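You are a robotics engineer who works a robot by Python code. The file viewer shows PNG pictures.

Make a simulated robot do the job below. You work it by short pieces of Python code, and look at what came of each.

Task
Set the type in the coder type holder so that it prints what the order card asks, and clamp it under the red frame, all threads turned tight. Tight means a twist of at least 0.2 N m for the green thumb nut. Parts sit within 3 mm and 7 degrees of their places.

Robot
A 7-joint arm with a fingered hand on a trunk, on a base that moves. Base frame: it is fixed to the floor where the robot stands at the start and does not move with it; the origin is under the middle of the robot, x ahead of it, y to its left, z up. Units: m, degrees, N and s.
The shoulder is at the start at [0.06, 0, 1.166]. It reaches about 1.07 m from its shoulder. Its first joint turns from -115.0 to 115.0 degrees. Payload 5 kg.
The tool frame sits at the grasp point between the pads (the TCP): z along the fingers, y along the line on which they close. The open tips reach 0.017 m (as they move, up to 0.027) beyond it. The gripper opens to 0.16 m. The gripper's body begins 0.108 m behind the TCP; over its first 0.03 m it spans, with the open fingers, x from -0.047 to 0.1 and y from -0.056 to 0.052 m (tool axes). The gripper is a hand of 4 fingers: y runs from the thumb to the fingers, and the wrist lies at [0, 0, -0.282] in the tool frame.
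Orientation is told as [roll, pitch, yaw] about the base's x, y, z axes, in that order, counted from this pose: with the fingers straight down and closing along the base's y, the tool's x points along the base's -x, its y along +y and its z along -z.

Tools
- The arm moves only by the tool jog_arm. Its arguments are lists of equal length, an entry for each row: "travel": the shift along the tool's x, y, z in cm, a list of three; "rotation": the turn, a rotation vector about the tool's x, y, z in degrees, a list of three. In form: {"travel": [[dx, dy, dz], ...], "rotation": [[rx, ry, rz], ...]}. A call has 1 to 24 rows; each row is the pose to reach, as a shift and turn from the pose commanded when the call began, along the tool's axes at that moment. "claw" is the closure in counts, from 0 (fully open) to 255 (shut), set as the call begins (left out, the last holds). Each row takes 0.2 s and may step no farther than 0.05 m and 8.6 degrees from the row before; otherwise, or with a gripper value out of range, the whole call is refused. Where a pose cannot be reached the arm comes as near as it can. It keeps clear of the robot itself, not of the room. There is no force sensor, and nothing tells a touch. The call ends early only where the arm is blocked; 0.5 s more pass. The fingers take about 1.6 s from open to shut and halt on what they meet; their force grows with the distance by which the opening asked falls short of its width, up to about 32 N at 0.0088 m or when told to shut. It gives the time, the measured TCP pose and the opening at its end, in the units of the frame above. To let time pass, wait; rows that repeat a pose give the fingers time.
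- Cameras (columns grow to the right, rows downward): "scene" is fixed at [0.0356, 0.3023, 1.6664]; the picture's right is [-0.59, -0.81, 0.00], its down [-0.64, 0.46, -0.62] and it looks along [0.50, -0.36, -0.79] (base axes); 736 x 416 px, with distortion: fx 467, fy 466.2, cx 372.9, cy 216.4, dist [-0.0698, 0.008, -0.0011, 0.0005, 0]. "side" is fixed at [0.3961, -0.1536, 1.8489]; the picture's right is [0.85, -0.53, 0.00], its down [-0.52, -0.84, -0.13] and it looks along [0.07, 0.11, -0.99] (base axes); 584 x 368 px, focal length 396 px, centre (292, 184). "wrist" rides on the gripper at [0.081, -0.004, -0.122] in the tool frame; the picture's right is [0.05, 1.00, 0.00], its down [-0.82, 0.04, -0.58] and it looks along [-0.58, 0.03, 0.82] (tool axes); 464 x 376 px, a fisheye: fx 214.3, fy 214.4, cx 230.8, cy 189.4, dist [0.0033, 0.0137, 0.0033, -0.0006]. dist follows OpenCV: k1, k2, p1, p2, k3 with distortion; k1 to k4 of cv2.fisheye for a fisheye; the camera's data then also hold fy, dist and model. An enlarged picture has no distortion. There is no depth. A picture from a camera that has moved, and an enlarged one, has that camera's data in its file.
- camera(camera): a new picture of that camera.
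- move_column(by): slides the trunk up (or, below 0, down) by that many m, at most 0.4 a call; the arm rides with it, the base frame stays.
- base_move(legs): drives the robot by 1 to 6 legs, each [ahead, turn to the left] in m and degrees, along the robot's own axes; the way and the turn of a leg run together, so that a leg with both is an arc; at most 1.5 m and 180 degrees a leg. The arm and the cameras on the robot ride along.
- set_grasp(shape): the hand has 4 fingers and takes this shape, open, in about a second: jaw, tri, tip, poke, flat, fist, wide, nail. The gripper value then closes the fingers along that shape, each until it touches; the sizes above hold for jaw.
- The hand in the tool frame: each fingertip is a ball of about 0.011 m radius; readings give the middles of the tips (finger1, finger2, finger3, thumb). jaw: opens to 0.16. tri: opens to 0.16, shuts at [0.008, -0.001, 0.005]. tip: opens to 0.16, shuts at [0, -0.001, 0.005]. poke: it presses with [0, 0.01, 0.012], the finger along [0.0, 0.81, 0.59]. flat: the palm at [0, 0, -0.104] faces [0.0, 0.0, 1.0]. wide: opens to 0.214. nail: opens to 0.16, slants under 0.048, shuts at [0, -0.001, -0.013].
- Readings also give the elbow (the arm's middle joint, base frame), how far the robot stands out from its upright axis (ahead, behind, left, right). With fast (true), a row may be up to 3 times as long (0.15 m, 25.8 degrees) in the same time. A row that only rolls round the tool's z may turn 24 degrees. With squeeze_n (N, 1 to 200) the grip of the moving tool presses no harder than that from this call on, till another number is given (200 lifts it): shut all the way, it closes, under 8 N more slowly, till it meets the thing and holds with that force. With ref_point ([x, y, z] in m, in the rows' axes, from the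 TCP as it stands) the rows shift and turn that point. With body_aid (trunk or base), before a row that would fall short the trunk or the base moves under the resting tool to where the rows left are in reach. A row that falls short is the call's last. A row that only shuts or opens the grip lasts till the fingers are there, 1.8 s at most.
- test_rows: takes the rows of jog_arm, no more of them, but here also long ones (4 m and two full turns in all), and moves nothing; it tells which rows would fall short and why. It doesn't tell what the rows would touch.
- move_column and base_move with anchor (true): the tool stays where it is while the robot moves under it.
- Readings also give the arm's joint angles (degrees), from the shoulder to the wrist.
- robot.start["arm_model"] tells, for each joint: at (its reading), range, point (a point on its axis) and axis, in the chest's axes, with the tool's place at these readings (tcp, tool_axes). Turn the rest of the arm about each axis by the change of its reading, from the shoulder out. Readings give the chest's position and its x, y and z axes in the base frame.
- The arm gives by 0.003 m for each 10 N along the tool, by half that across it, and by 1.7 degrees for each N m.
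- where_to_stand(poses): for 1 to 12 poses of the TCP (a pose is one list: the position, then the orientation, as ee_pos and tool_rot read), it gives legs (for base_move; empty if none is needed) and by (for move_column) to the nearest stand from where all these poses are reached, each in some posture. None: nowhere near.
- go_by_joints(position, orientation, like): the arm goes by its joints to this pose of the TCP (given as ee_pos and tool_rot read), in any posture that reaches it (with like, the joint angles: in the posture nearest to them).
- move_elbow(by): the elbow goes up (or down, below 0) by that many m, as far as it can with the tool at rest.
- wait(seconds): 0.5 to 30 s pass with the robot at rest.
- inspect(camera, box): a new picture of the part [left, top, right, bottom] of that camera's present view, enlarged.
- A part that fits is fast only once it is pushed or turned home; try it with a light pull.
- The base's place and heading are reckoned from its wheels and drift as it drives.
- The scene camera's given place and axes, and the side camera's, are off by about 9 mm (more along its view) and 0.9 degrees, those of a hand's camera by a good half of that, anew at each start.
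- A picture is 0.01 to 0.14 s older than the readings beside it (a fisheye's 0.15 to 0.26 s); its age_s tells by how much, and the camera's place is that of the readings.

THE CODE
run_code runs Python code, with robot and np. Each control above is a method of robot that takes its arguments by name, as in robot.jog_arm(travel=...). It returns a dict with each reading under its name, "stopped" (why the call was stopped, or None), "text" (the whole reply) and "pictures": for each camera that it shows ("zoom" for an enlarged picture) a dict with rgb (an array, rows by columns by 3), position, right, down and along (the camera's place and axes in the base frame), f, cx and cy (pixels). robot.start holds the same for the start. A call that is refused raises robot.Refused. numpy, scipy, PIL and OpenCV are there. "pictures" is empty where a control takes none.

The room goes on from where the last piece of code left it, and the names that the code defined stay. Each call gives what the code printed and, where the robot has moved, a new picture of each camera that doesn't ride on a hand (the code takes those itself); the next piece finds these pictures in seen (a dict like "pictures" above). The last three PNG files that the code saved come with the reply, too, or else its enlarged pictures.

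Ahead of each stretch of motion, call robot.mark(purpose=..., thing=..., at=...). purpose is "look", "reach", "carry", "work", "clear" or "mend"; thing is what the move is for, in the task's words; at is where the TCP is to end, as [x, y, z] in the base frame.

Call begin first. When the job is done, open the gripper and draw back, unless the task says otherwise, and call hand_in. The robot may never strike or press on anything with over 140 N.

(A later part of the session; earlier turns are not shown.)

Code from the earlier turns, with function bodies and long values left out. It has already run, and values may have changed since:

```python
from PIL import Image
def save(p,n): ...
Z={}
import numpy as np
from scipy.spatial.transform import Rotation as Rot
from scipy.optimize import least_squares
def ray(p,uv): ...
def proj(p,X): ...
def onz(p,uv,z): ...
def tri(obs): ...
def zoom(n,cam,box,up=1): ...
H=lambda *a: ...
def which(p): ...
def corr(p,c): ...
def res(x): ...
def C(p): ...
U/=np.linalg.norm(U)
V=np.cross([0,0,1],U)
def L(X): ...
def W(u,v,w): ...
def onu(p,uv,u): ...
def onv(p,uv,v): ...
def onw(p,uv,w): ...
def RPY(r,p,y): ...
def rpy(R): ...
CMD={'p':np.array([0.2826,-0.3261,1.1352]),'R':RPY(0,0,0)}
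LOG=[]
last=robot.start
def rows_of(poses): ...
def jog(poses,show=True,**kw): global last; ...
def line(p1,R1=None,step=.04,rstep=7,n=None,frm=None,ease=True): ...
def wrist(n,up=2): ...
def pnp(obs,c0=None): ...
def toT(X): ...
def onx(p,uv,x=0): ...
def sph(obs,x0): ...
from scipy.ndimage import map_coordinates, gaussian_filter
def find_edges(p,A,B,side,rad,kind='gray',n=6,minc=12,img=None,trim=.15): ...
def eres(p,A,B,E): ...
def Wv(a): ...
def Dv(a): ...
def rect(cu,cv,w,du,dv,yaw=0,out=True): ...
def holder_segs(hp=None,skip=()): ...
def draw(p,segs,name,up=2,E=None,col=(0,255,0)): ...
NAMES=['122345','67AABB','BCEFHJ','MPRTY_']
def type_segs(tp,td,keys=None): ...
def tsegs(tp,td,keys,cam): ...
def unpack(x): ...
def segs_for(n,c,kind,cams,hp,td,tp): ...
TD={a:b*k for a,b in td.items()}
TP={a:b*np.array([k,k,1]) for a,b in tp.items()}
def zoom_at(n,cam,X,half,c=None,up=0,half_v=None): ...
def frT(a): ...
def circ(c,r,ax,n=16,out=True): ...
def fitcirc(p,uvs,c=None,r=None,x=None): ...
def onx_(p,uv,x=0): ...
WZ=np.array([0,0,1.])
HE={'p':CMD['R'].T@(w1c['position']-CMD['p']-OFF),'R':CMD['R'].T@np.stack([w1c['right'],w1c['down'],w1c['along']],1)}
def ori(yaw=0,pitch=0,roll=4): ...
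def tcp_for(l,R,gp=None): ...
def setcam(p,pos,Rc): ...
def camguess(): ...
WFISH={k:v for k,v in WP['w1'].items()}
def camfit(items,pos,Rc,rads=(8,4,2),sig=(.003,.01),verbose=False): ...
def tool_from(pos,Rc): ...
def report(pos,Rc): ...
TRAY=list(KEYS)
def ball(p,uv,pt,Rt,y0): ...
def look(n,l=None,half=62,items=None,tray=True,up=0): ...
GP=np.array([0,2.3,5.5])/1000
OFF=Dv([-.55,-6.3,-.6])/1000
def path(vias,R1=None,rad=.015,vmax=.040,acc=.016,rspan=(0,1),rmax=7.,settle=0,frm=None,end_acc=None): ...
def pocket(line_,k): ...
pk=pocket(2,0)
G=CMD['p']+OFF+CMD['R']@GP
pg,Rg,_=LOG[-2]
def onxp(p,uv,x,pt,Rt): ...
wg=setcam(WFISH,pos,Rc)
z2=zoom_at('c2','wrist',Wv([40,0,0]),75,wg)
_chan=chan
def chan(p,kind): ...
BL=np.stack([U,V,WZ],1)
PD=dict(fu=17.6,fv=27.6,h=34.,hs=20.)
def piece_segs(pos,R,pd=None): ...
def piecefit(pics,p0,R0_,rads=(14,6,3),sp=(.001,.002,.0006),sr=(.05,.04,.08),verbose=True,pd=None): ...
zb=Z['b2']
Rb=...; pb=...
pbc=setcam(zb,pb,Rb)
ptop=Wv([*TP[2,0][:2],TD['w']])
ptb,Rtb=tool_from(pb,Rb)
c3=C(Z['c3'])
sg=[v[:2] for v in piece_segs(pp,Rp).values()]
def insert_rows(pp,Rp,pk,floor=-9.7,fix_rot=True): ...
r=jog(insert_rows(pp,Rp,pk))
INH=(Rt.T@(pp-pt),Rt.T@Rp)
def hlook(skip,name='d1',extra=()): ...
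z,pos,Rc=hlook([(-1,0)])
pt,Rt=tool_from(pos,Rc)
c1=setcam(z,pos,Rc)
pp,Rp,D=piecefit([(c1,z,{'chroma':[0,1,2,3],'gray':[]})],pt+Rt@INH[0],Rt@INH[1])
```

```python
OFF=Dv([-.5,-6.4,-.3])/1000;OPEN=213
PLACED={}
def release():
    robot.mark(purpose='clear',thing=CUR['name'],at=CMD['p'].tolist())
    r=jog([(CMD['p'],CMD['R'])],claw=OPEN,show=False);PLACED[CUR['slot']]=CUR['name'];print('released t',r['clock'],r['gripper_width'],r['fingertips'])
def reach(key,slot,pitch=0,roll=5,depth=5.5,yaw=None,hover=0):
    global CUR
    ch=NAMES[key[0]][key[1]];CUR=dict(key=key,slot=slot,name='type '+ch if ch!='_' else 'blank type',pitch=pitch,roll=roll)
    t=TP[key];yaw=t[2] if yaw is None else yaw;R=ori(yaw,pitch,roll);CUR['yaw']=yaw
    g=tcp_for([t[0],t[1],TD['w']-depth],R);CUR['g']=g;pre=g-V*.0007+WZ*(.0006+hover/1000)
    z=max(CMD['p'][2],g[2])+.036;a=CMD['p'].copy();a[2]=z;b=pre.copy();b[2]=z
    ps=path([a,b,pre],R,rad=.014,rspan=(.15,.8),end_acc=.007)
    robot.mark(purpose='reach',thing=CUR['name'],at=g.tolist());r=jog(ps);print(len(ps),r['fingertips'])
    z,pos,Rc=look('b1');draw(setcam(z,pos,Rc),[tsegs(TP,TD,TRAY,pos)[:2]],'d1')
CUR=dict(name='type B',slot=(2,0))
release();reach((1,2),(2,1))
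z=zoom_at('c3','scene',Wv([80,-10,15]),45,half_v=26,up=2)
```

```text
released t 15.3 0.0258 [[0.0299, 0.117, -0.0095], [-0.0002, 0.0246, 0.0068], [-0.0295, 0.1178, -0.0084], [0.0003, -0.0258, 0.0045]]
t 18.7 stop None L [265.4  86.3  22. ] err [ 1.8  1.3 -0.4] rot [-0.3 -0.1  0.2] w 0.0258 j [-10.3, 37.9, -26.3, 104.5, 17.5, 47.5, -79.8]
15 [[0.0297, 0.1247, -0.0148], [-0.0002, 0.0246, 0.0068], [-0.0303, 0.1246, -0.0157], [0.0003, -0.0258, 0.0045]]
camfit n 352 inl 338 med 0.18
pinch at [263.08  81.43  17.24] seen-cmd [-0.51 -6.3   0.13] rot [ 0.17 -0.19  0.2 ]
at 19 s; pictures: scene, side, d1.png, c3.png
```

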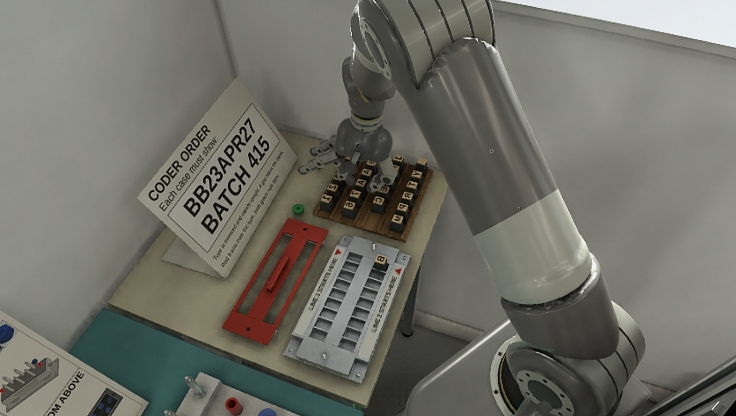

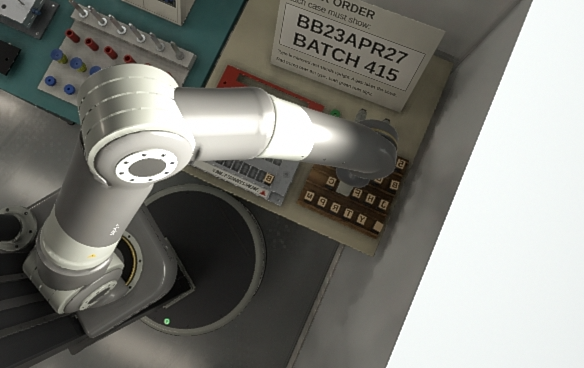

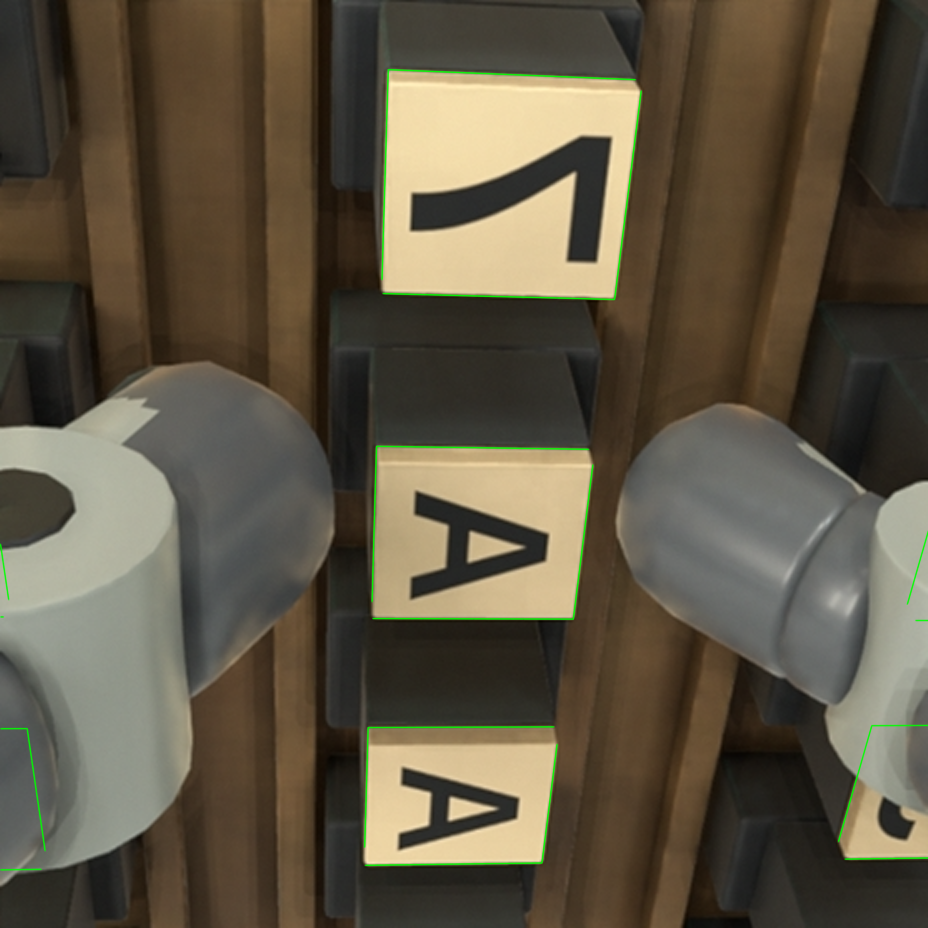

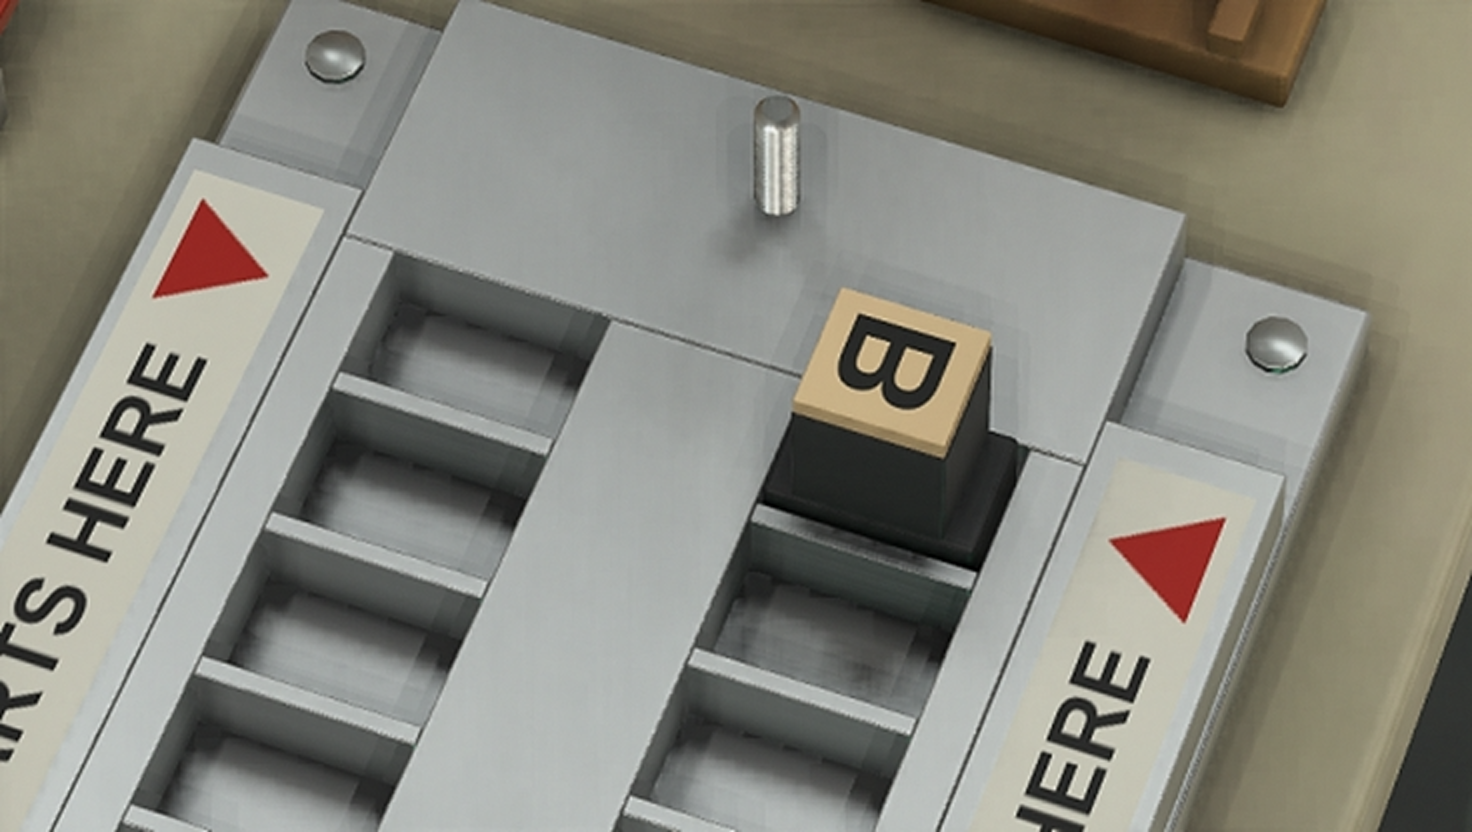

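```python
def carry(nclose=4):
    global INH
    key,slot=CUR['key'],CUR['slot'];g=CUR['g'];R=CMD['R'];t=TP[key];p0=CMD['p']
    top=Wv([t[0],t[1],TD['w']]);Rp=Rot.from_rotvec(WZ*t[2],degrees=True).as_matrix()@BL
    INH=(R.T@(top-g-OFF),R.T@Rp);Rn=ori(CUR['yaw']-t[2],CUR['pitch'],CUR['roll']);pk=pocket(*slot)
    tgt=Wv([*pk,PD['h']+5])-Rn@INH[0]-OFF;up=g+WZ*.053;ov=tgt.copy();ov[2]=up[2]
    cl=[(p0+(g-p0)*min(1,(i+1)/3),R) for i in range(nclose)]
    ps=cl+path([up,ov,tgt],Rn,frm=(g,R),rad=.014,rspan=(.25,.8),vmax=.046,acc=.018)
    robot.mark(purpose='carry',thing=CUR['name'],at=(tgt-WZ*.0147).tolist());TRAY.remove(key)
    if len(ps)>24: jog(ps[:24],claw=255,squeeze_n=10);r=jog(ps[24:])
    else: r=jog(ps,claw=255,squeeze_n=10)
    print(len(ps),r['fingertips']);robot.wait(seconds=.5)
    return measure()
def skips(): return [(1 if l==1 else -1,k) for l,k in list(PLACED)+[CUR['slot']]]
def measure():
    global INH
    z,pos,Rc=hlook(skips());pt,Rt=tool_from(pos,Rc);c1=setcam(z,pos,Rc)
    pp,Rp,D=piecefit([(c1,z,None)],pt+Rt@INH[0],Rt@INH[1],rads=(20,8,3))
    CUR['pose']=(pp,Rp);CUR['inh']=(Rt.T@(pp-pt),Rt.T@Rp);print('pocket',pocket(*CUR['slot']).round(2),'edges',[(k,np.bincount(E[:,0].astype(int)).tolist()) for p,k,E in D])
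    draw(c1,[v[:2] for v in piece_segs(pp,Rp).values()]+[holder_segs()[:2]],'d1');return pp,Rp
carry();
```

```text
t 23.4 stop None L [ 65.4 -24.1  40.4] err [-1.2  0.3  0.5] rot [-0.2  0.1  0.3] w 0.0169 j [-30.0, 13.3, -30.5, 141.3, 15.8, 28.8, -61.6]
18 [[0.0295, 0.0964, 0.0036], [-0.0001, 0.0175, 0.0064], [-0.0306, 0.0952, 0.0049], [0.0006, -0.0207, 0.0023]]
camfit n 193 inl 180 med 0.13
pinch at [ 65.16 -27.51  33.65] seen-cmd [-1.37 -5.92 -1.  ] rot [0.35 0.13 0.33]
piece top [ 64.79 -27.84  40.46] foot [ 64.17 -27.7    5.62] rot [0.23 1.03 0.18] n 56 inl 51 dx [-0.38 -0.3   1.31]
pocket [ 66.03 -27.99] edges [('chroma', [6, 9, 5, 9]), ('gray', [9, 9, 9])]
at 24 s; pictures: scene, side, d1.png
```

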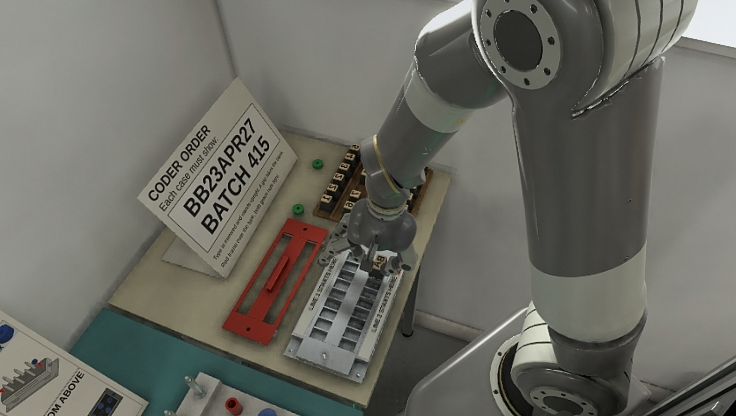

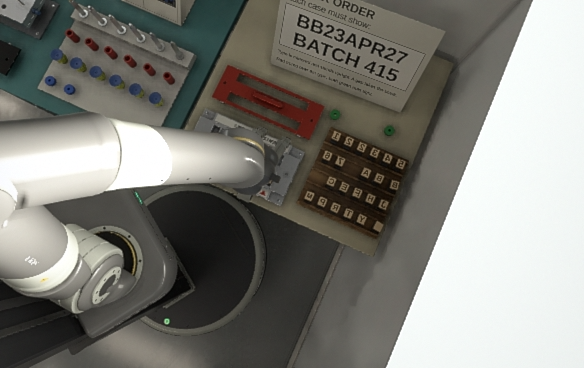

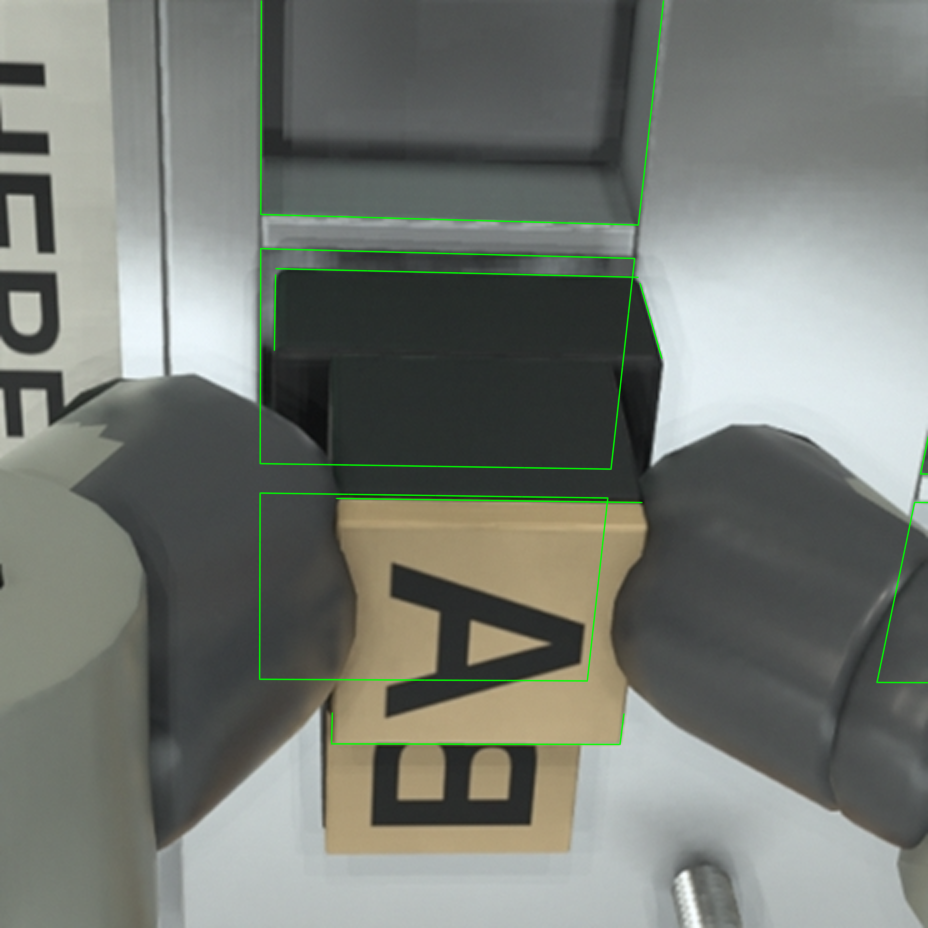

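```python
pg,Rg,_=LOG[-2]
pb,Rb=camfit([(q,lambda c:tsegs(TP,TD,TRAY+[(1,2)],c),'beige') for q in(Z['b1'],Z['b1_2'])],pg+OFF+Rg@HE['p'],Rg@HE['R'],rads=(12,5,2))
pp_,Rp_,D=piecefit([(setcam(Z['b1'],pb,Rb),Z['b1'],{'chroma':[0,1,2,3],'gray':[]})],Wv([*TP[1,2][:2],TD['w']]),BL,sp=(.003,.003,.003))
z,pos,Rc=hlook(skips());pt,Rt=tool_from(pos,Rc);c1=setcam(z,pos,Rc);zs=zoom_at('c3','scene',CUR['pose'][0]-WZ*.014,35,half_v=20)
for use in({'chroma':[0,1,2,3],'gray':[]},None):
    pp_,Rp_,D=piecefit([(c1,z,use)],*CUR['pose'],rads=(5,3),sp=(.003,.003,.003))
pp_,Rp_,D=piecefit([(c1,z,None),(C(zs),zs,{'chroma':[0,1,2],'gray':[0,2]})],*CUR['pose'],rads=(5,3),sp=(.003,.003,.003))
print([(k,[np.median(eres(p,*piece_segs(pp_,Rp_)[k][:2],E[E[:,0]==i])).round(1) for i in np.unique(E[:,0])]) for p,k,E in D])
draw(C(zs),[v[:2] for v in piece_segs(*CUR['pose']).values()],'d2');
```

```text
piece top [262.71  81.84  22.25] foot [262.38  82.16 -12.59] rot [0.54 0.53 0.48] n 35 inl 35 dx [-0.39 -0.19  0.55]
camfit n 193 inl 180 med 0.14
pinch at [ 65.16 -27.51  33.65] seen-cmd [-1.37 -5.92 -1.  ] rot [0.35 0.13 0.33]
piece top [ 63.24 -28.37  42.84] foot [ 61.33 -27.71   8.05] rot [1.1  3.13 0.62] n 33 inl 33 dx [-1.55 -0.53  2.38]
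piece top [ 64.64 -27.89  40.7 ] foot [ 64.06 -27.74   5.86] rot [0.26 0.96 0.09] n 60 inl 51 dx [-0.15 -0.05  0.24]
piece top [ 64.61 -27.88  40.72] foot [ 64.   -27.75   5.88] rot [0.21 1.   0.02] n 92 inl 70 dx [-0.18 -0.03  0.26]
[('chroma', [np.float64(-0.1), np.float64(-0.1), np.float64(2.4), np.float64(0.1)]), ('gray', [np.float64(0.2), np.float64(-0.1), np.float64(0.1)]), ('chroma', [np.float64(-0.0), np.float64(0.2), np.float64(-1.1)]), ('gray', [np.float64(-0.6), np.float64(-1.1)])]
at 24 s; pictures: d2.png
```

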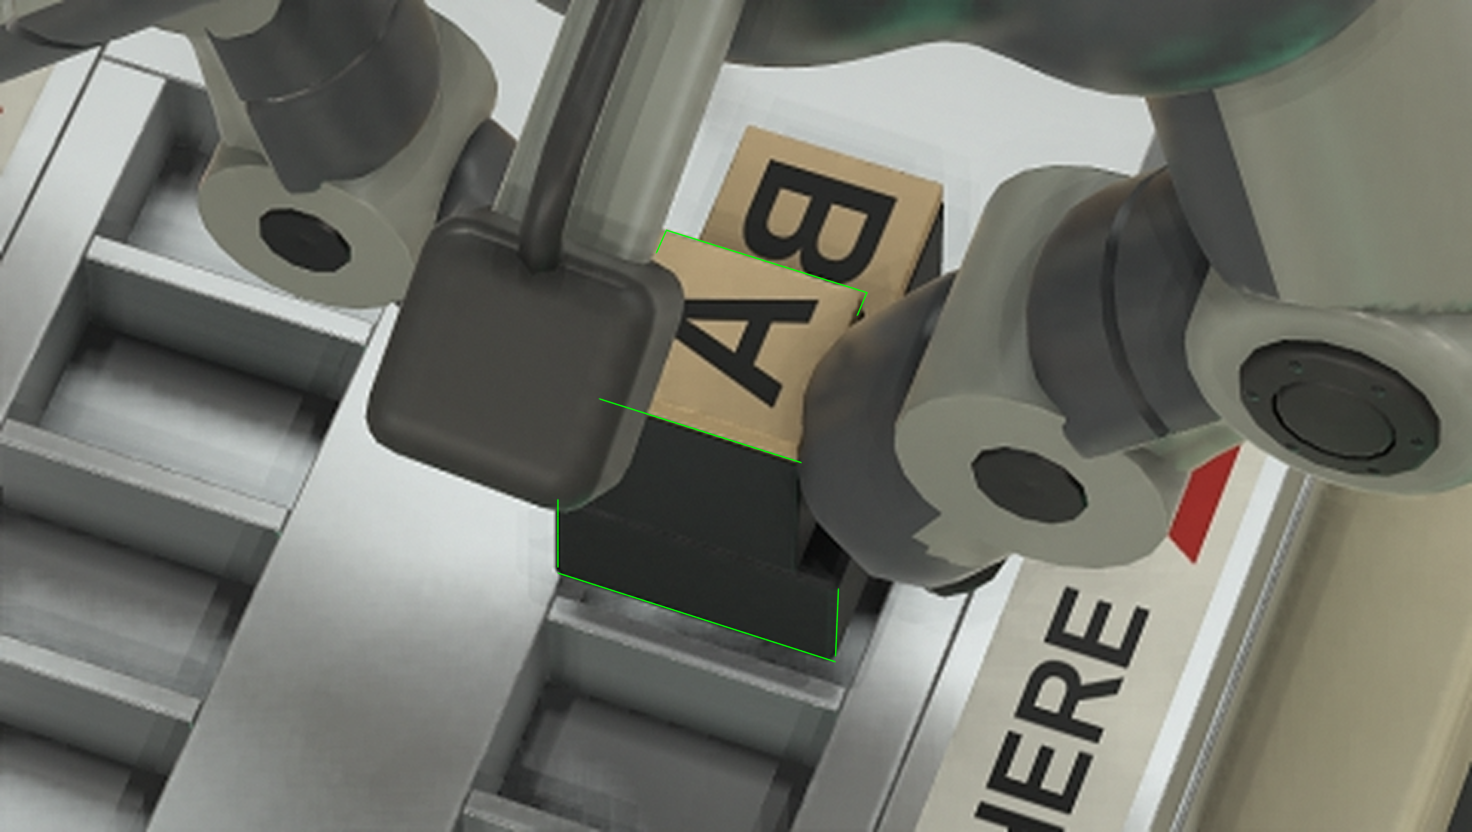

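```python
def insert():
    global INH
    pp,Rp=CUR['pose'];foot=pp-Rp[:,2]*PD['h']/1000+U*.00025-WZ*.0004
    Rp=Rot.from_rotvec(-V*.7,degrees=True).as_matrix()@Rp;pp=foot+Rp[:,2]*PD['h']/1000
    r=jog(insert_rows(pp,Rp,pocket(*CUR['slot']),floor=-9.9))
    z,pos,Rc=hlook(skips());pt,Rt=tool_from(pos,Rc);c1=setcam(z,pos,Rc);e0=pt+Rt@CUR['inh'][0];R0_=Rt@CUR['inh'][1]
    sg=piece_segs(e0,R0_);E=find_edges(c1,*sg['chroma'],14,'chroma',n=9,img=z,minc=10,trim=.1);E=E[E[:,0]==1]
    sh=np.median(eres(c1,*sg['chroma'][:2],E)) if len(E)>4 else 99
    print('expected top',L(e0).round(1),'shift in hand px',round(float(sh),1))
    draw(c1,[sg['chroma'][:2]],'d2')
    return abs(sh)<5 and L(e0)[2]<28
ok=insert();print(ok)
if ok: release();reach((3,3),(2,2),roll=7,depth=5.8)
z=zoom_at('c3','scene',Wv([60,-10,15]),45,half_v=26,up=2)
```

```text
correct [ 1.62 -0.29] rot [0. 0. 0.]
t 25.5 stop None L [ 66.4 -23.1  26.4] err [-1.8  1.6  1.6] rot [-0.2  0.2  0.2] w 0.0169 j [-27.1, 15.8, -27.9, 141.5, 20.3, 26.3, -65.0]
camfit n 166 inl 150 med 0.15
pinch at [ 66.82 -28.1   19.81] seen-cmd [-1.33 -6.21  0.28] rot [0.15 0.04 0.29]
expected top [ 66.4 -28.4  26.6] shift in hand px -0.0
True
released t 27.0 0.026 [[0.0295, 0.1177, -0.0088], [-0.0001, 0.0231, 0.0068], [-0.0303, 0.122, -0.013], [-0.0001, -0.0261, 0.003]]
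t 30.6 stop None L [296.3 -23.4  22.7] err [-1.3 -0.2  0.7] rot [0.  0.2 0.1] w 0.0258 j [-0.2, 33.1, -27.9, 114.1, 24.1, 43.8, -97.0]
16 [[0.0302, 0.1245, -0.0139], [0.0007, 0.024, 0.0074], [-0.0298, 0.1233, -0.0157], [-0.0001, -0.0261, 0.003]]
camfit n 262 inl 250 med 0.16
pinch at [297.05 -26.4   17.3 ] seen-cmd [-0.52 -6.13  0.5 ] rot [0.34 0.21 0.08]
at 31 s; pictures: scene, side, d2.png, d1.png, c3.png
```

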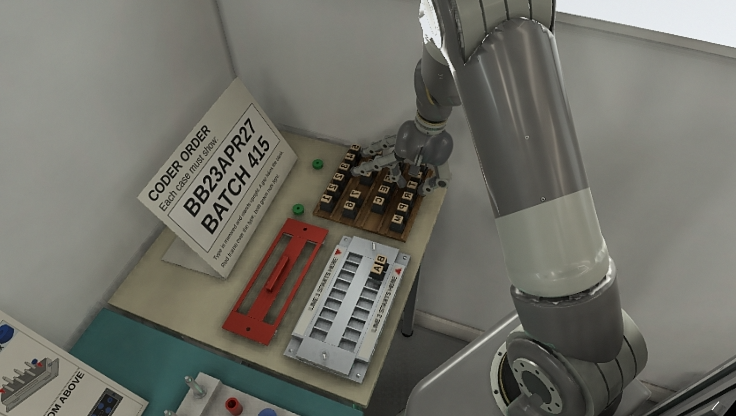

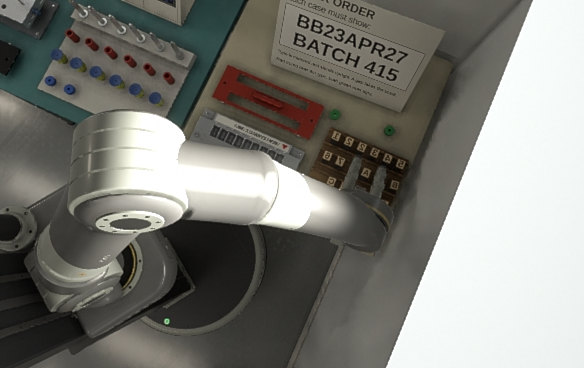

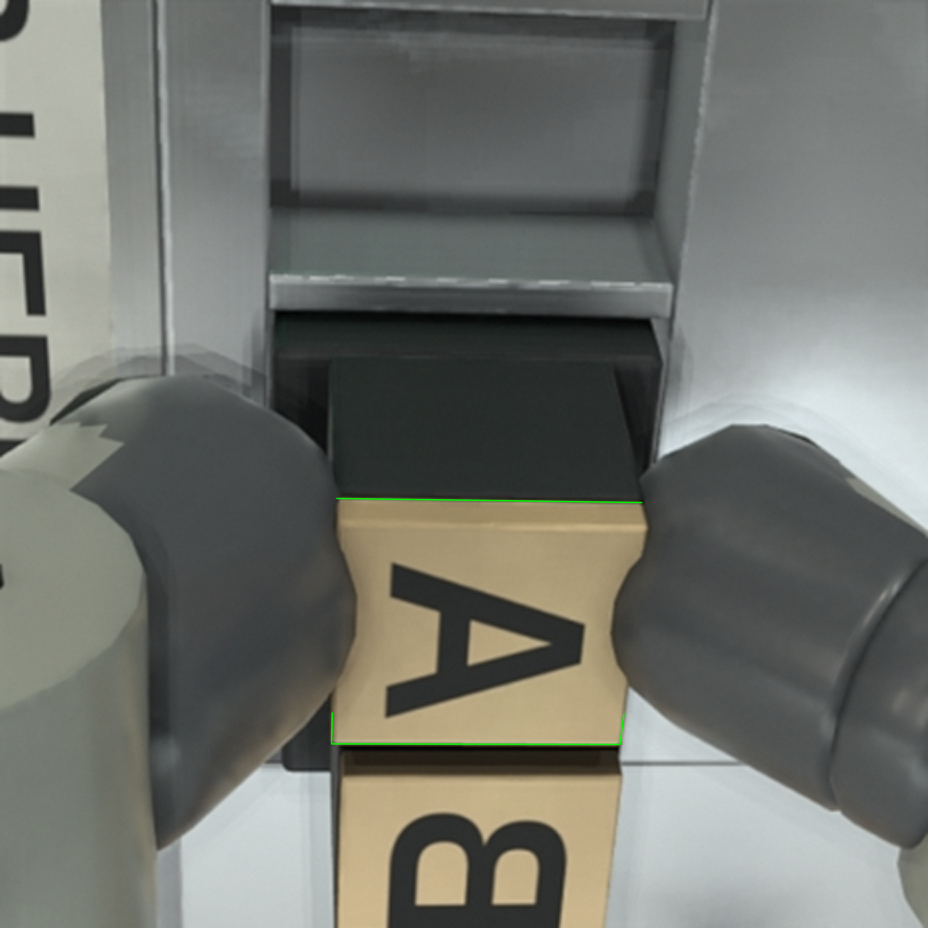

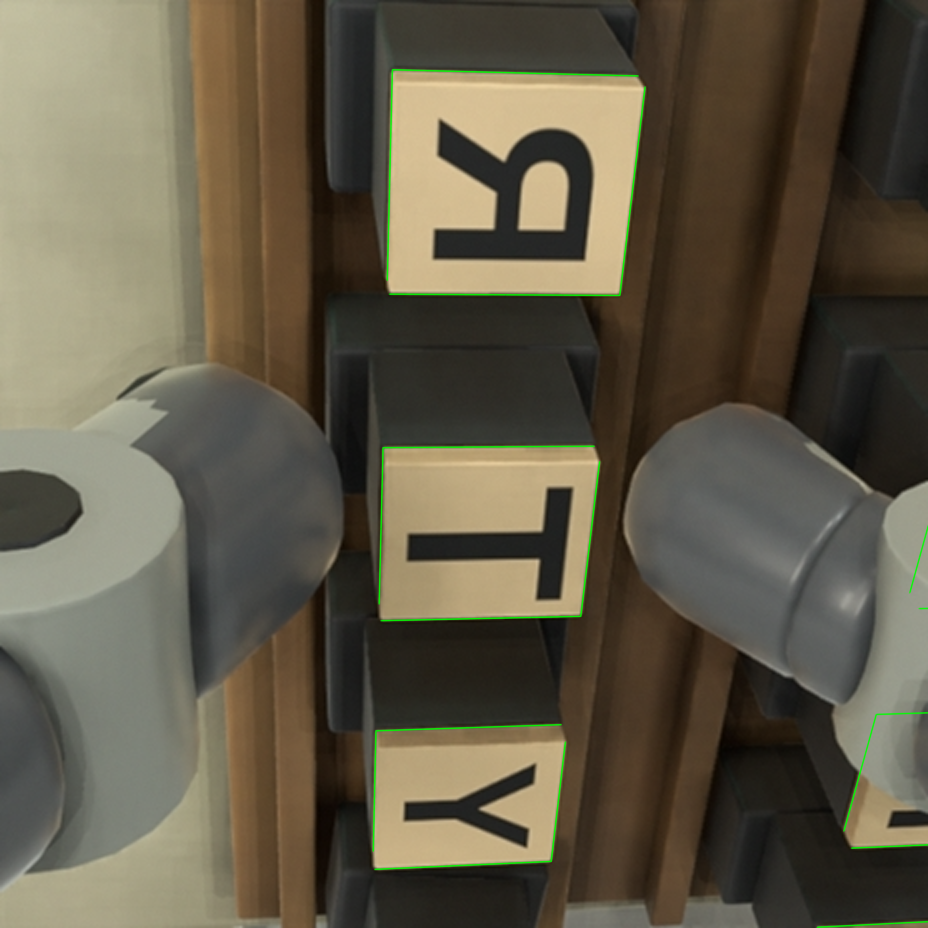

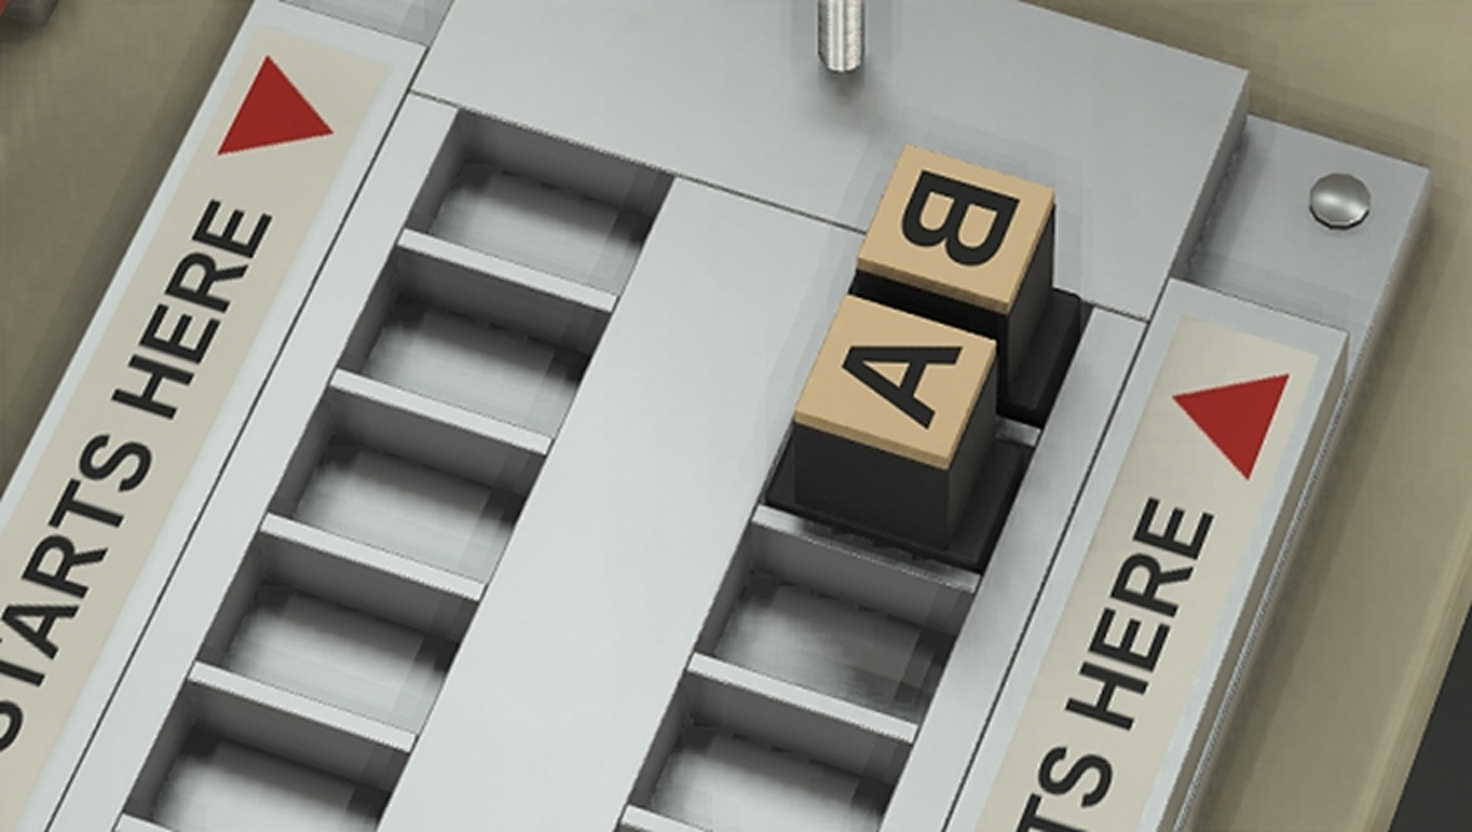

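```python
def topfit(pics,t0,w,fitw=False,rads=(5,2.5)):
    x=np.r_[t0,w].astype(float)
    def sg(x,p): return tsegs({0:x[:3]},dict(TD,w=x[3]),[0],p['position'])
    for rad in rads:
        D=[(p,find_edges(p,*sg(x,p),rad,'chroma',n=6,img=z,minc=10)) for p,z in pics]
        if sum(len(E) for p,E in D)<12: return None
        s=least_squares(lambda x:np.r_[np.concatenate([eres(p,*sg(x,p)[:2],E)/.4 for p,E in D]),(x[3]-w)/(3 if fitw else .01),(x[:3]-t0)/8],x,loss='soft_l1');x=s.x
    return x
def traycheck(update=True):
    zs=[robot.inspect(camera='side',box=b)['pictures']['zoom'] for b in([300,120,420,196],[290,170,410,246])];out=[]
    for k in TRAY:
        x=topfit([(C(z),z) for z in zs],TP[k],TD['w'])
        if x is None: out.append((k,'unseen'));continue
        d=x[:3]-TP[k]
        if np.hypot(*d[:2])>.7 or abs(d[2])>2.5: out.append((k,d.round(1).tolist()))
    print('tray shifts:',out)
    Image.fromarray(robot.inspect(camera='side',box=[290,115,420,245])['pictures']['zoom']['rgb']).save('d3.png')
carry();traycheck()
```

```text
t 35.4 stop None L [ 43.3 -22.5  41.2] err [-1.2  2.   1.7] rot [-0.1  0.2  0. ] w 0.0181 j [-32.0, 11.2, -29.9, 144.5, 19.3, 25.3, -60.8]
19 [[0.03, 0.1013, 0.0028], [0.0001, 0.0165, 0.0046], [-0.0297, 0.0938, 0.0049], [0.0002, -0.0203, 0.0041]]
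camfit n 196 inl 184 med 0.12
pinch at [ 43.75 -27.32  34.03] seen-cmd [-0.77 -5.72 -0.32] rot [0.37 0.16 0.08]
piece top [ 44.56 -28.44  40.98] foot [ 44.06 -27.22   6.15] rot [2.   0.82 0.35] n 48 inl 47 dx [ 0.79 -1.08  1.15]
pocket [ 44.02 -27.99] edges [('chroma', [5, 9, 0, 9]), ('gray', [9, 7, 9])]
tray shifts: []
at 36 s; pictures: scene, side, d1.png, d3.png
```

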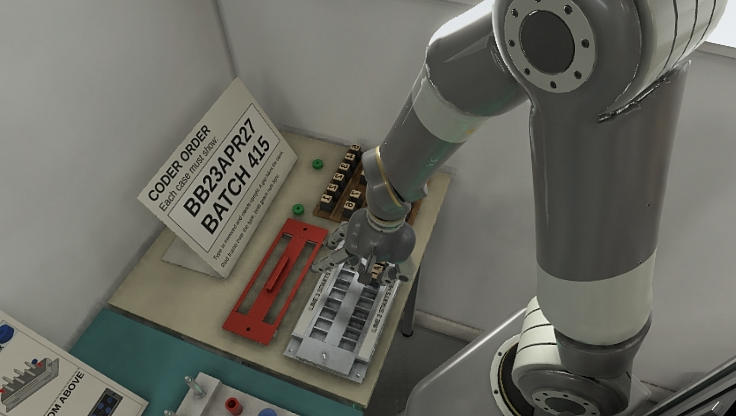

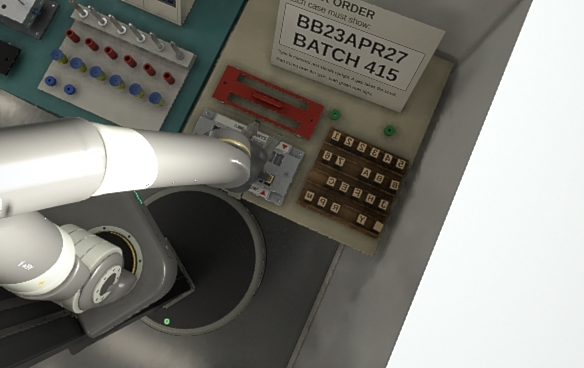

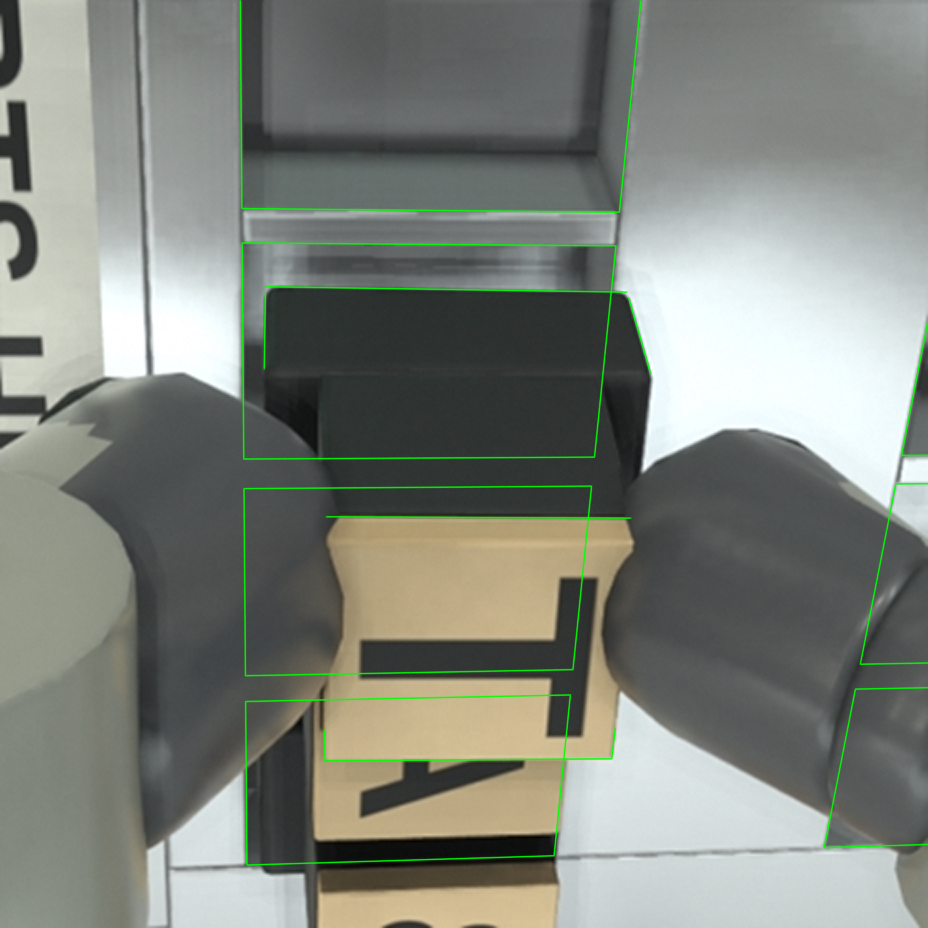

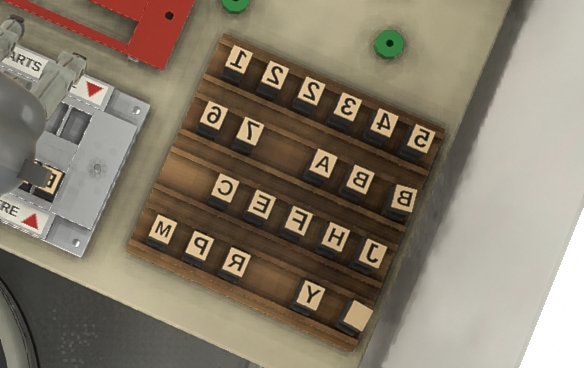

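```python
ok=insert();print(ok)
for l in([-88,-28,19],[-88,28,19],[-122,0,15]):
    T,Q=rows_of([(tcp_for(l,ori(0,0,5)),ori(0,0,5))]);print(l,robot.test_rows(travel=T,rotation=Q)['text'])
ps=[[*tcp_for(l,R),*rpy(R)] for l,R in[([-88,-28,19],ori(0,0,5)),([-122,0,15],ori(0,0,0)),([365,136,16],ori(0,20,5)),([374,-25,16],ori(0,20,7))]]
print(robot.where_to_stand(poses=[[float(x) for x in p] for p in ps])['text']);print(last['text'])
```

```text
correct [-0.28 -0.78] rot [-2.  -0.1 -0.4]
t 37.4 stop None L [ 43.6 -23.2  24. ] err [-0.5  1.   0. ] rot [0.  0.1 0. ] w 0.0176 j [-31.4, 14.6, -28.4, 143.6, 20.7, 24.5, -60.3]
camfit n 168 inl 157 med 0.18
pinch at [ 43.17 -27.88  20.44] seen-cmd [-1.01 -6.5   1.73] rot [0.43 0.11 0.05]
expected top [ 43.9 -28.8  27.4] shift in hand px 0.4
True
[-88, -28, 19] would fall short: row 1 (row 1: joint 4 at its end (1 is at the shoulder); short by 0.077 m and 0.0 degrees; the last pose is in reach with the trunk moved by -0.1 m; with body_aid the robot looks for a place from which the rows are in reach)
fingertips at the last pose, as now bent (base frame): [[0.392, 0.228, 0.914], [0.339, 0.156, 0.904], [0.42, 0.174, 0.912], [0.308, 0.135, 0.904]]
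[-88, 28, 19] every row is in reach
fingertips at the last pose, as now bent (base frame): [[0.439, 0.259, 0.914], [0.386, 0.188, 0.904], [0.466, 0.205, 0.912], [0.354, 0.166, 0.904]]
[-122, 0, 15] every row is in reach
fingertips at the last pose, as now bent (base frame): [[0.397, 0.272, 0.91], [0.344, 0.2, 0.9], [0.424, 0.218, 0.908], [0.312, 0.179, 0.9]]
legs: []
by: -0.1
clock: 37.4
ee_pos: [0.3985, 0.0381, 0.9071]
tool_rot: [5.0, 0.0, -56.7]
gripper_width: 0.0176
shape: tip
fingertips: [[0.03, 0.1013, 0.0028], [-0.0006, 0.0167, 0.0064], [-0.0297, 0.0938, 0.0049], [-0.0006, -0.0212, 0.0028]]
joint angles: [-31.4, 14.6, -28.4, 143.6, 20.7, 24.5, -60.3]
elbow: [0.1813, 0.0502, 1.5288]
joints allow a turn about the tool's z of: [320.0, -190.0]
trunk travel left (down, up): [-0.775, 0.215]
robot x, y, heading: [-0.0001, 0.0006, 0.1]
stands out: [0.51, 0.302, 0.345, 0.345]
chest position: [0.0002, 0.0006, 1.1656]
chest axes: [[1.0, 0.0, -0.0001], [0.0, 1.0, -0.0001], [0.0001, 0.0001, 1.0]]
at 37 s; pictures: scene, side, d2.png
```

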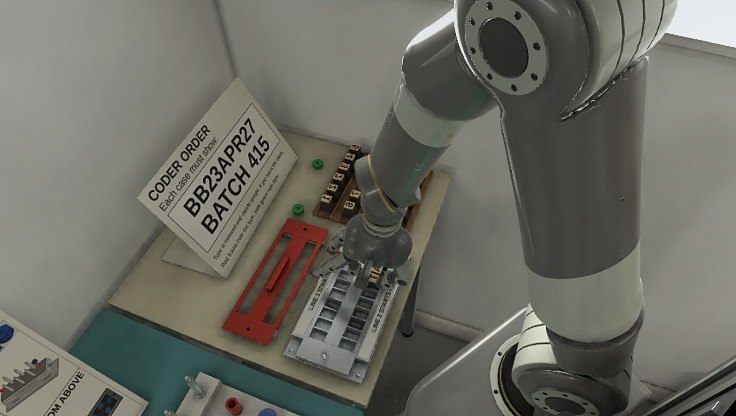

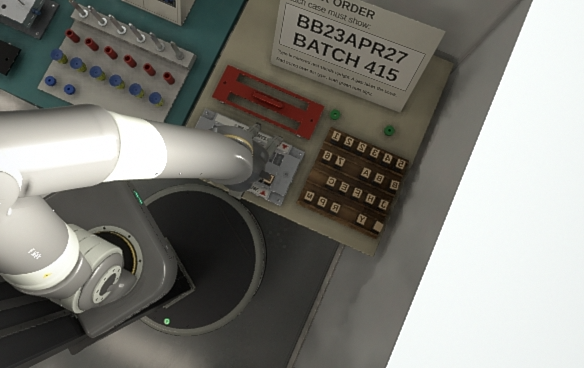

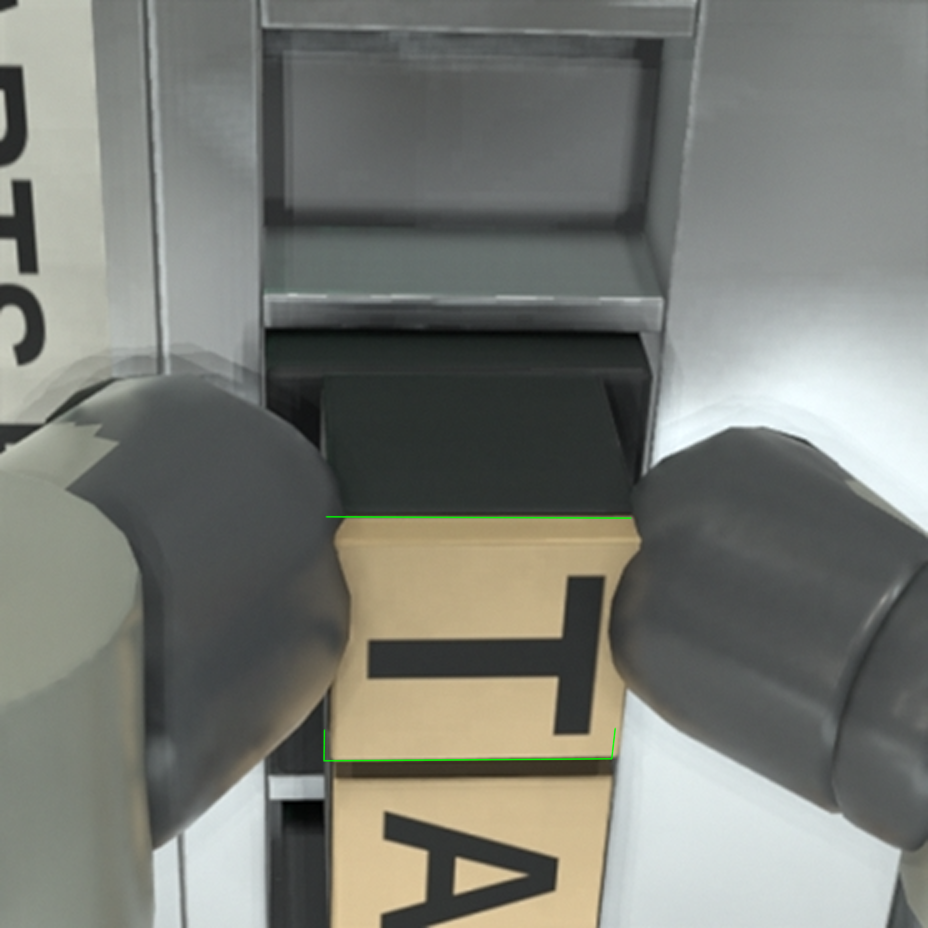

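```python
release();reach((2,1),(2,3),roll=7,depth=5.8,hover=36)
r=robot.move_column(by=-.17,anchor=True);print(r['text'])
robot.wait(seconds=.5)
z,pos,Rc=look('b1');draw(setcam(z,pos,Rc),[tsegs(TP,TD,TRAY,pos)[:2]],'d1');
```

```text
released t 38.7 0.0258 [[0.0295, 0.1195, -0.0118], [0.0002, 0.023, 0.0062], [-0.0306, 0.1173, -0.009], [-0.0001, -0.025, 0.004]]
t 41.6 stop None L [229.   30.1  58.2] err [-0.6 -0.7  0.2] rot [-0.4  0.2  0.2] w 0.0271 j [-12.2, 27.0, -29.5, 117.1, 18.3, 44.7, -83.0]
13 [[0.03, 0.1256, -0.0147], [0.0004, 0.0244, 0.0066], [-0.0294, 0.122, -0.0134], [0.0002, -0.0263, 0.004]]
camfit n 461 inl 436 med 0.18
pinch at [228.58  27.33  52.77] seen-cmd [-1.02 -6.44 -0.03] rot [0.09 0.31 0.2 ]
clock: 44.8
ee_pos: [0.5456, -0.0869, 0.943]
tool_rot: [6.8, 0.1, -56.3]
gripper_width: 0.0271
shape: tip
fingertips: [[0.03, 0.1256, -0.0147], [0.0004, 0.0244, 0.0066], [-0.0294, 0.122, -0.0134], [0.0002, -0.0263, 0.004]]
joint angles: [-19.7, 11.6, -36.6, 108.1, -4.6, 69.1, -75.9]
elbow: [0.1735, 0.0158, 1.3669]
trunk travel left (down, up): [-0.605, 0.385]
robot x, y, heading: [-0.0001, 0.0006, 0.1]
stands out: [0.681, 0.302, 0.345, 0.345]
chest position: [0.0, -0.0003, 0.9955]
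chest axes: [[1.0, 0.0, 0.0], [0.0, 1.0, 0.0], [0.0, 0.0, 1.0]]
camfit n 456 inl 440 med 0.19
pinch at [228.54  27.32  52.28] seen-cmd [-1.07 -6.45 -0.52] rot [0.32 0.06 0.1 ]
at 45 s; pictures: scene, side, d1.png
```

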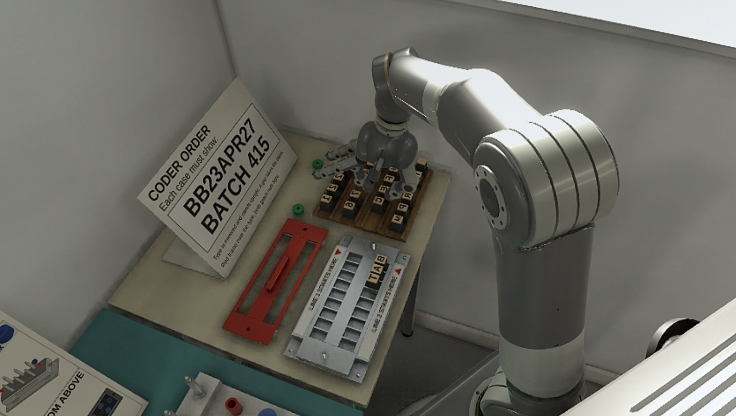

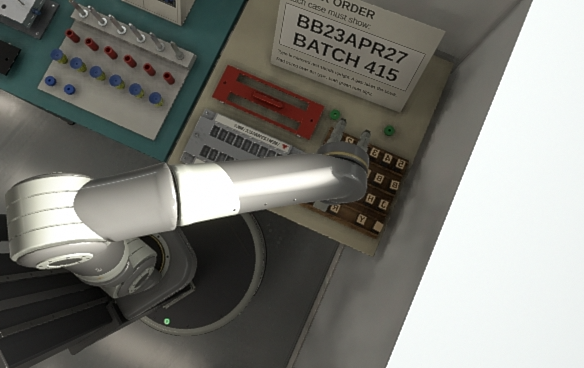

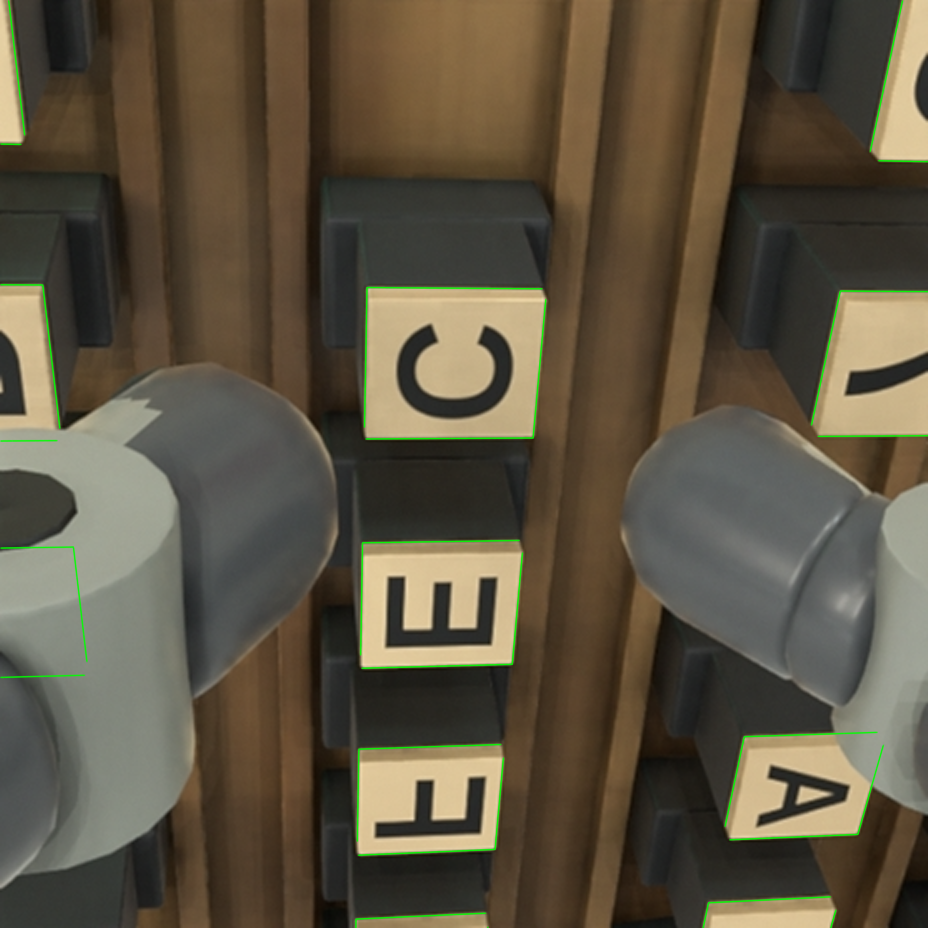

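```python
OFF=Dv([-.8,-6.3,-.4])/1000
t=TP[2,1];CUR['g']=tcp_for([t[0],t[1],TD['w']-5.8],CMD['R'])
robot.mark(purpose='reach',thing='type C',at=CUR['g'].tolist())
r=jog(path([CUR['g']-V*.0007+WZ*.0006],end_acc=.007))
z,pos,Rc=look('b1');draw(setcam(z,pos,Rc),[tsegs(TP,TD,TRAY,pos)[:2]],'d2')
def straddle_ok():
    pos,Rc=camfit([(q,lambda c:tsegs(TP,TD,TRAY,c),'beige') for q in(Z['b1'],Z['b1_2'])],*camguess(),rads=(12,5,2))
    p,R=tool_from(pos,Rc);d=L(p+R@GP)-np.r_[TP[CUR['key']][:2],TD['w']-5]
    x=topfit([(setcam(Z['b1'],pos,Rc),Z['b1'])],TP[CUR['key']],TD['w'],rads=(10,4));print('pinch-type',d.round(1),'type moved',(x[:3]-TP[CUR['key']]).round(1))
    return abs(d[0])<2 and abs(d[1])<2.2 and abs(d[2])<2.5 and np.hypot(*(x[:2]-TP[CUR['key']][:2]))<1
if straddle_ok(): carry();traycheck()
```

```text
t 46.5 stop None L [229.2  30.   24.1] err [-0.7 -0.7  2. ] rot [-0.2  0.1  0.1] w 0.0271 j [-18.4, 14.4, -35.6, 110.8, -0.3, 63.6, -76.6]
camfit n 339 inl 308 med 0.18
pinch at [228.99  27.61  16.07] seen-cmd [-0.92 -6.06 -0.83] rot [0.24 0.13 0.09]
pinch-type [-0.1 -0.5 -0.6] type moved [-0.  0. -0.]
t 51.2 stop None L [ 22.1 -24.7  39.8] err [-0.7 -0.   0.2] rot [-0.2  0.1  0.1] w 0.0168 j [-31.9, -14.9, -21.8, 136.1, -19.6, 60.3, -37.6]
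18 [[0.0299, 0.0952, 0.0047], [0.0003, 0.0167, 0.0061], [-0.03, 0.0967, 0.0042], [0.0004, -0.021, 0.0039]]
camfit n 196 inl 187 med 0.12
pinch at [ 21.58 -27.75  33.85] seen-cmd [-1.23 -6.06 -0.6 ] rot [0.32 0.05 0.16]
piece top [ 21.45 -28.88  40.61] foot [ 21.16 -28.07   5.77] rot [1.34 0.48 0.22] n 61 inl 52 dx [-0.14 -1.1   0.96]
pocket [ 22.01 -27.99] edges [('chroma', [8, 9, 9, 9]), ('gray', [9, 8, 9])]
tray shifts: []
at 52 s; pictures: scene, side, d2.png, d1.png, d3.png
```

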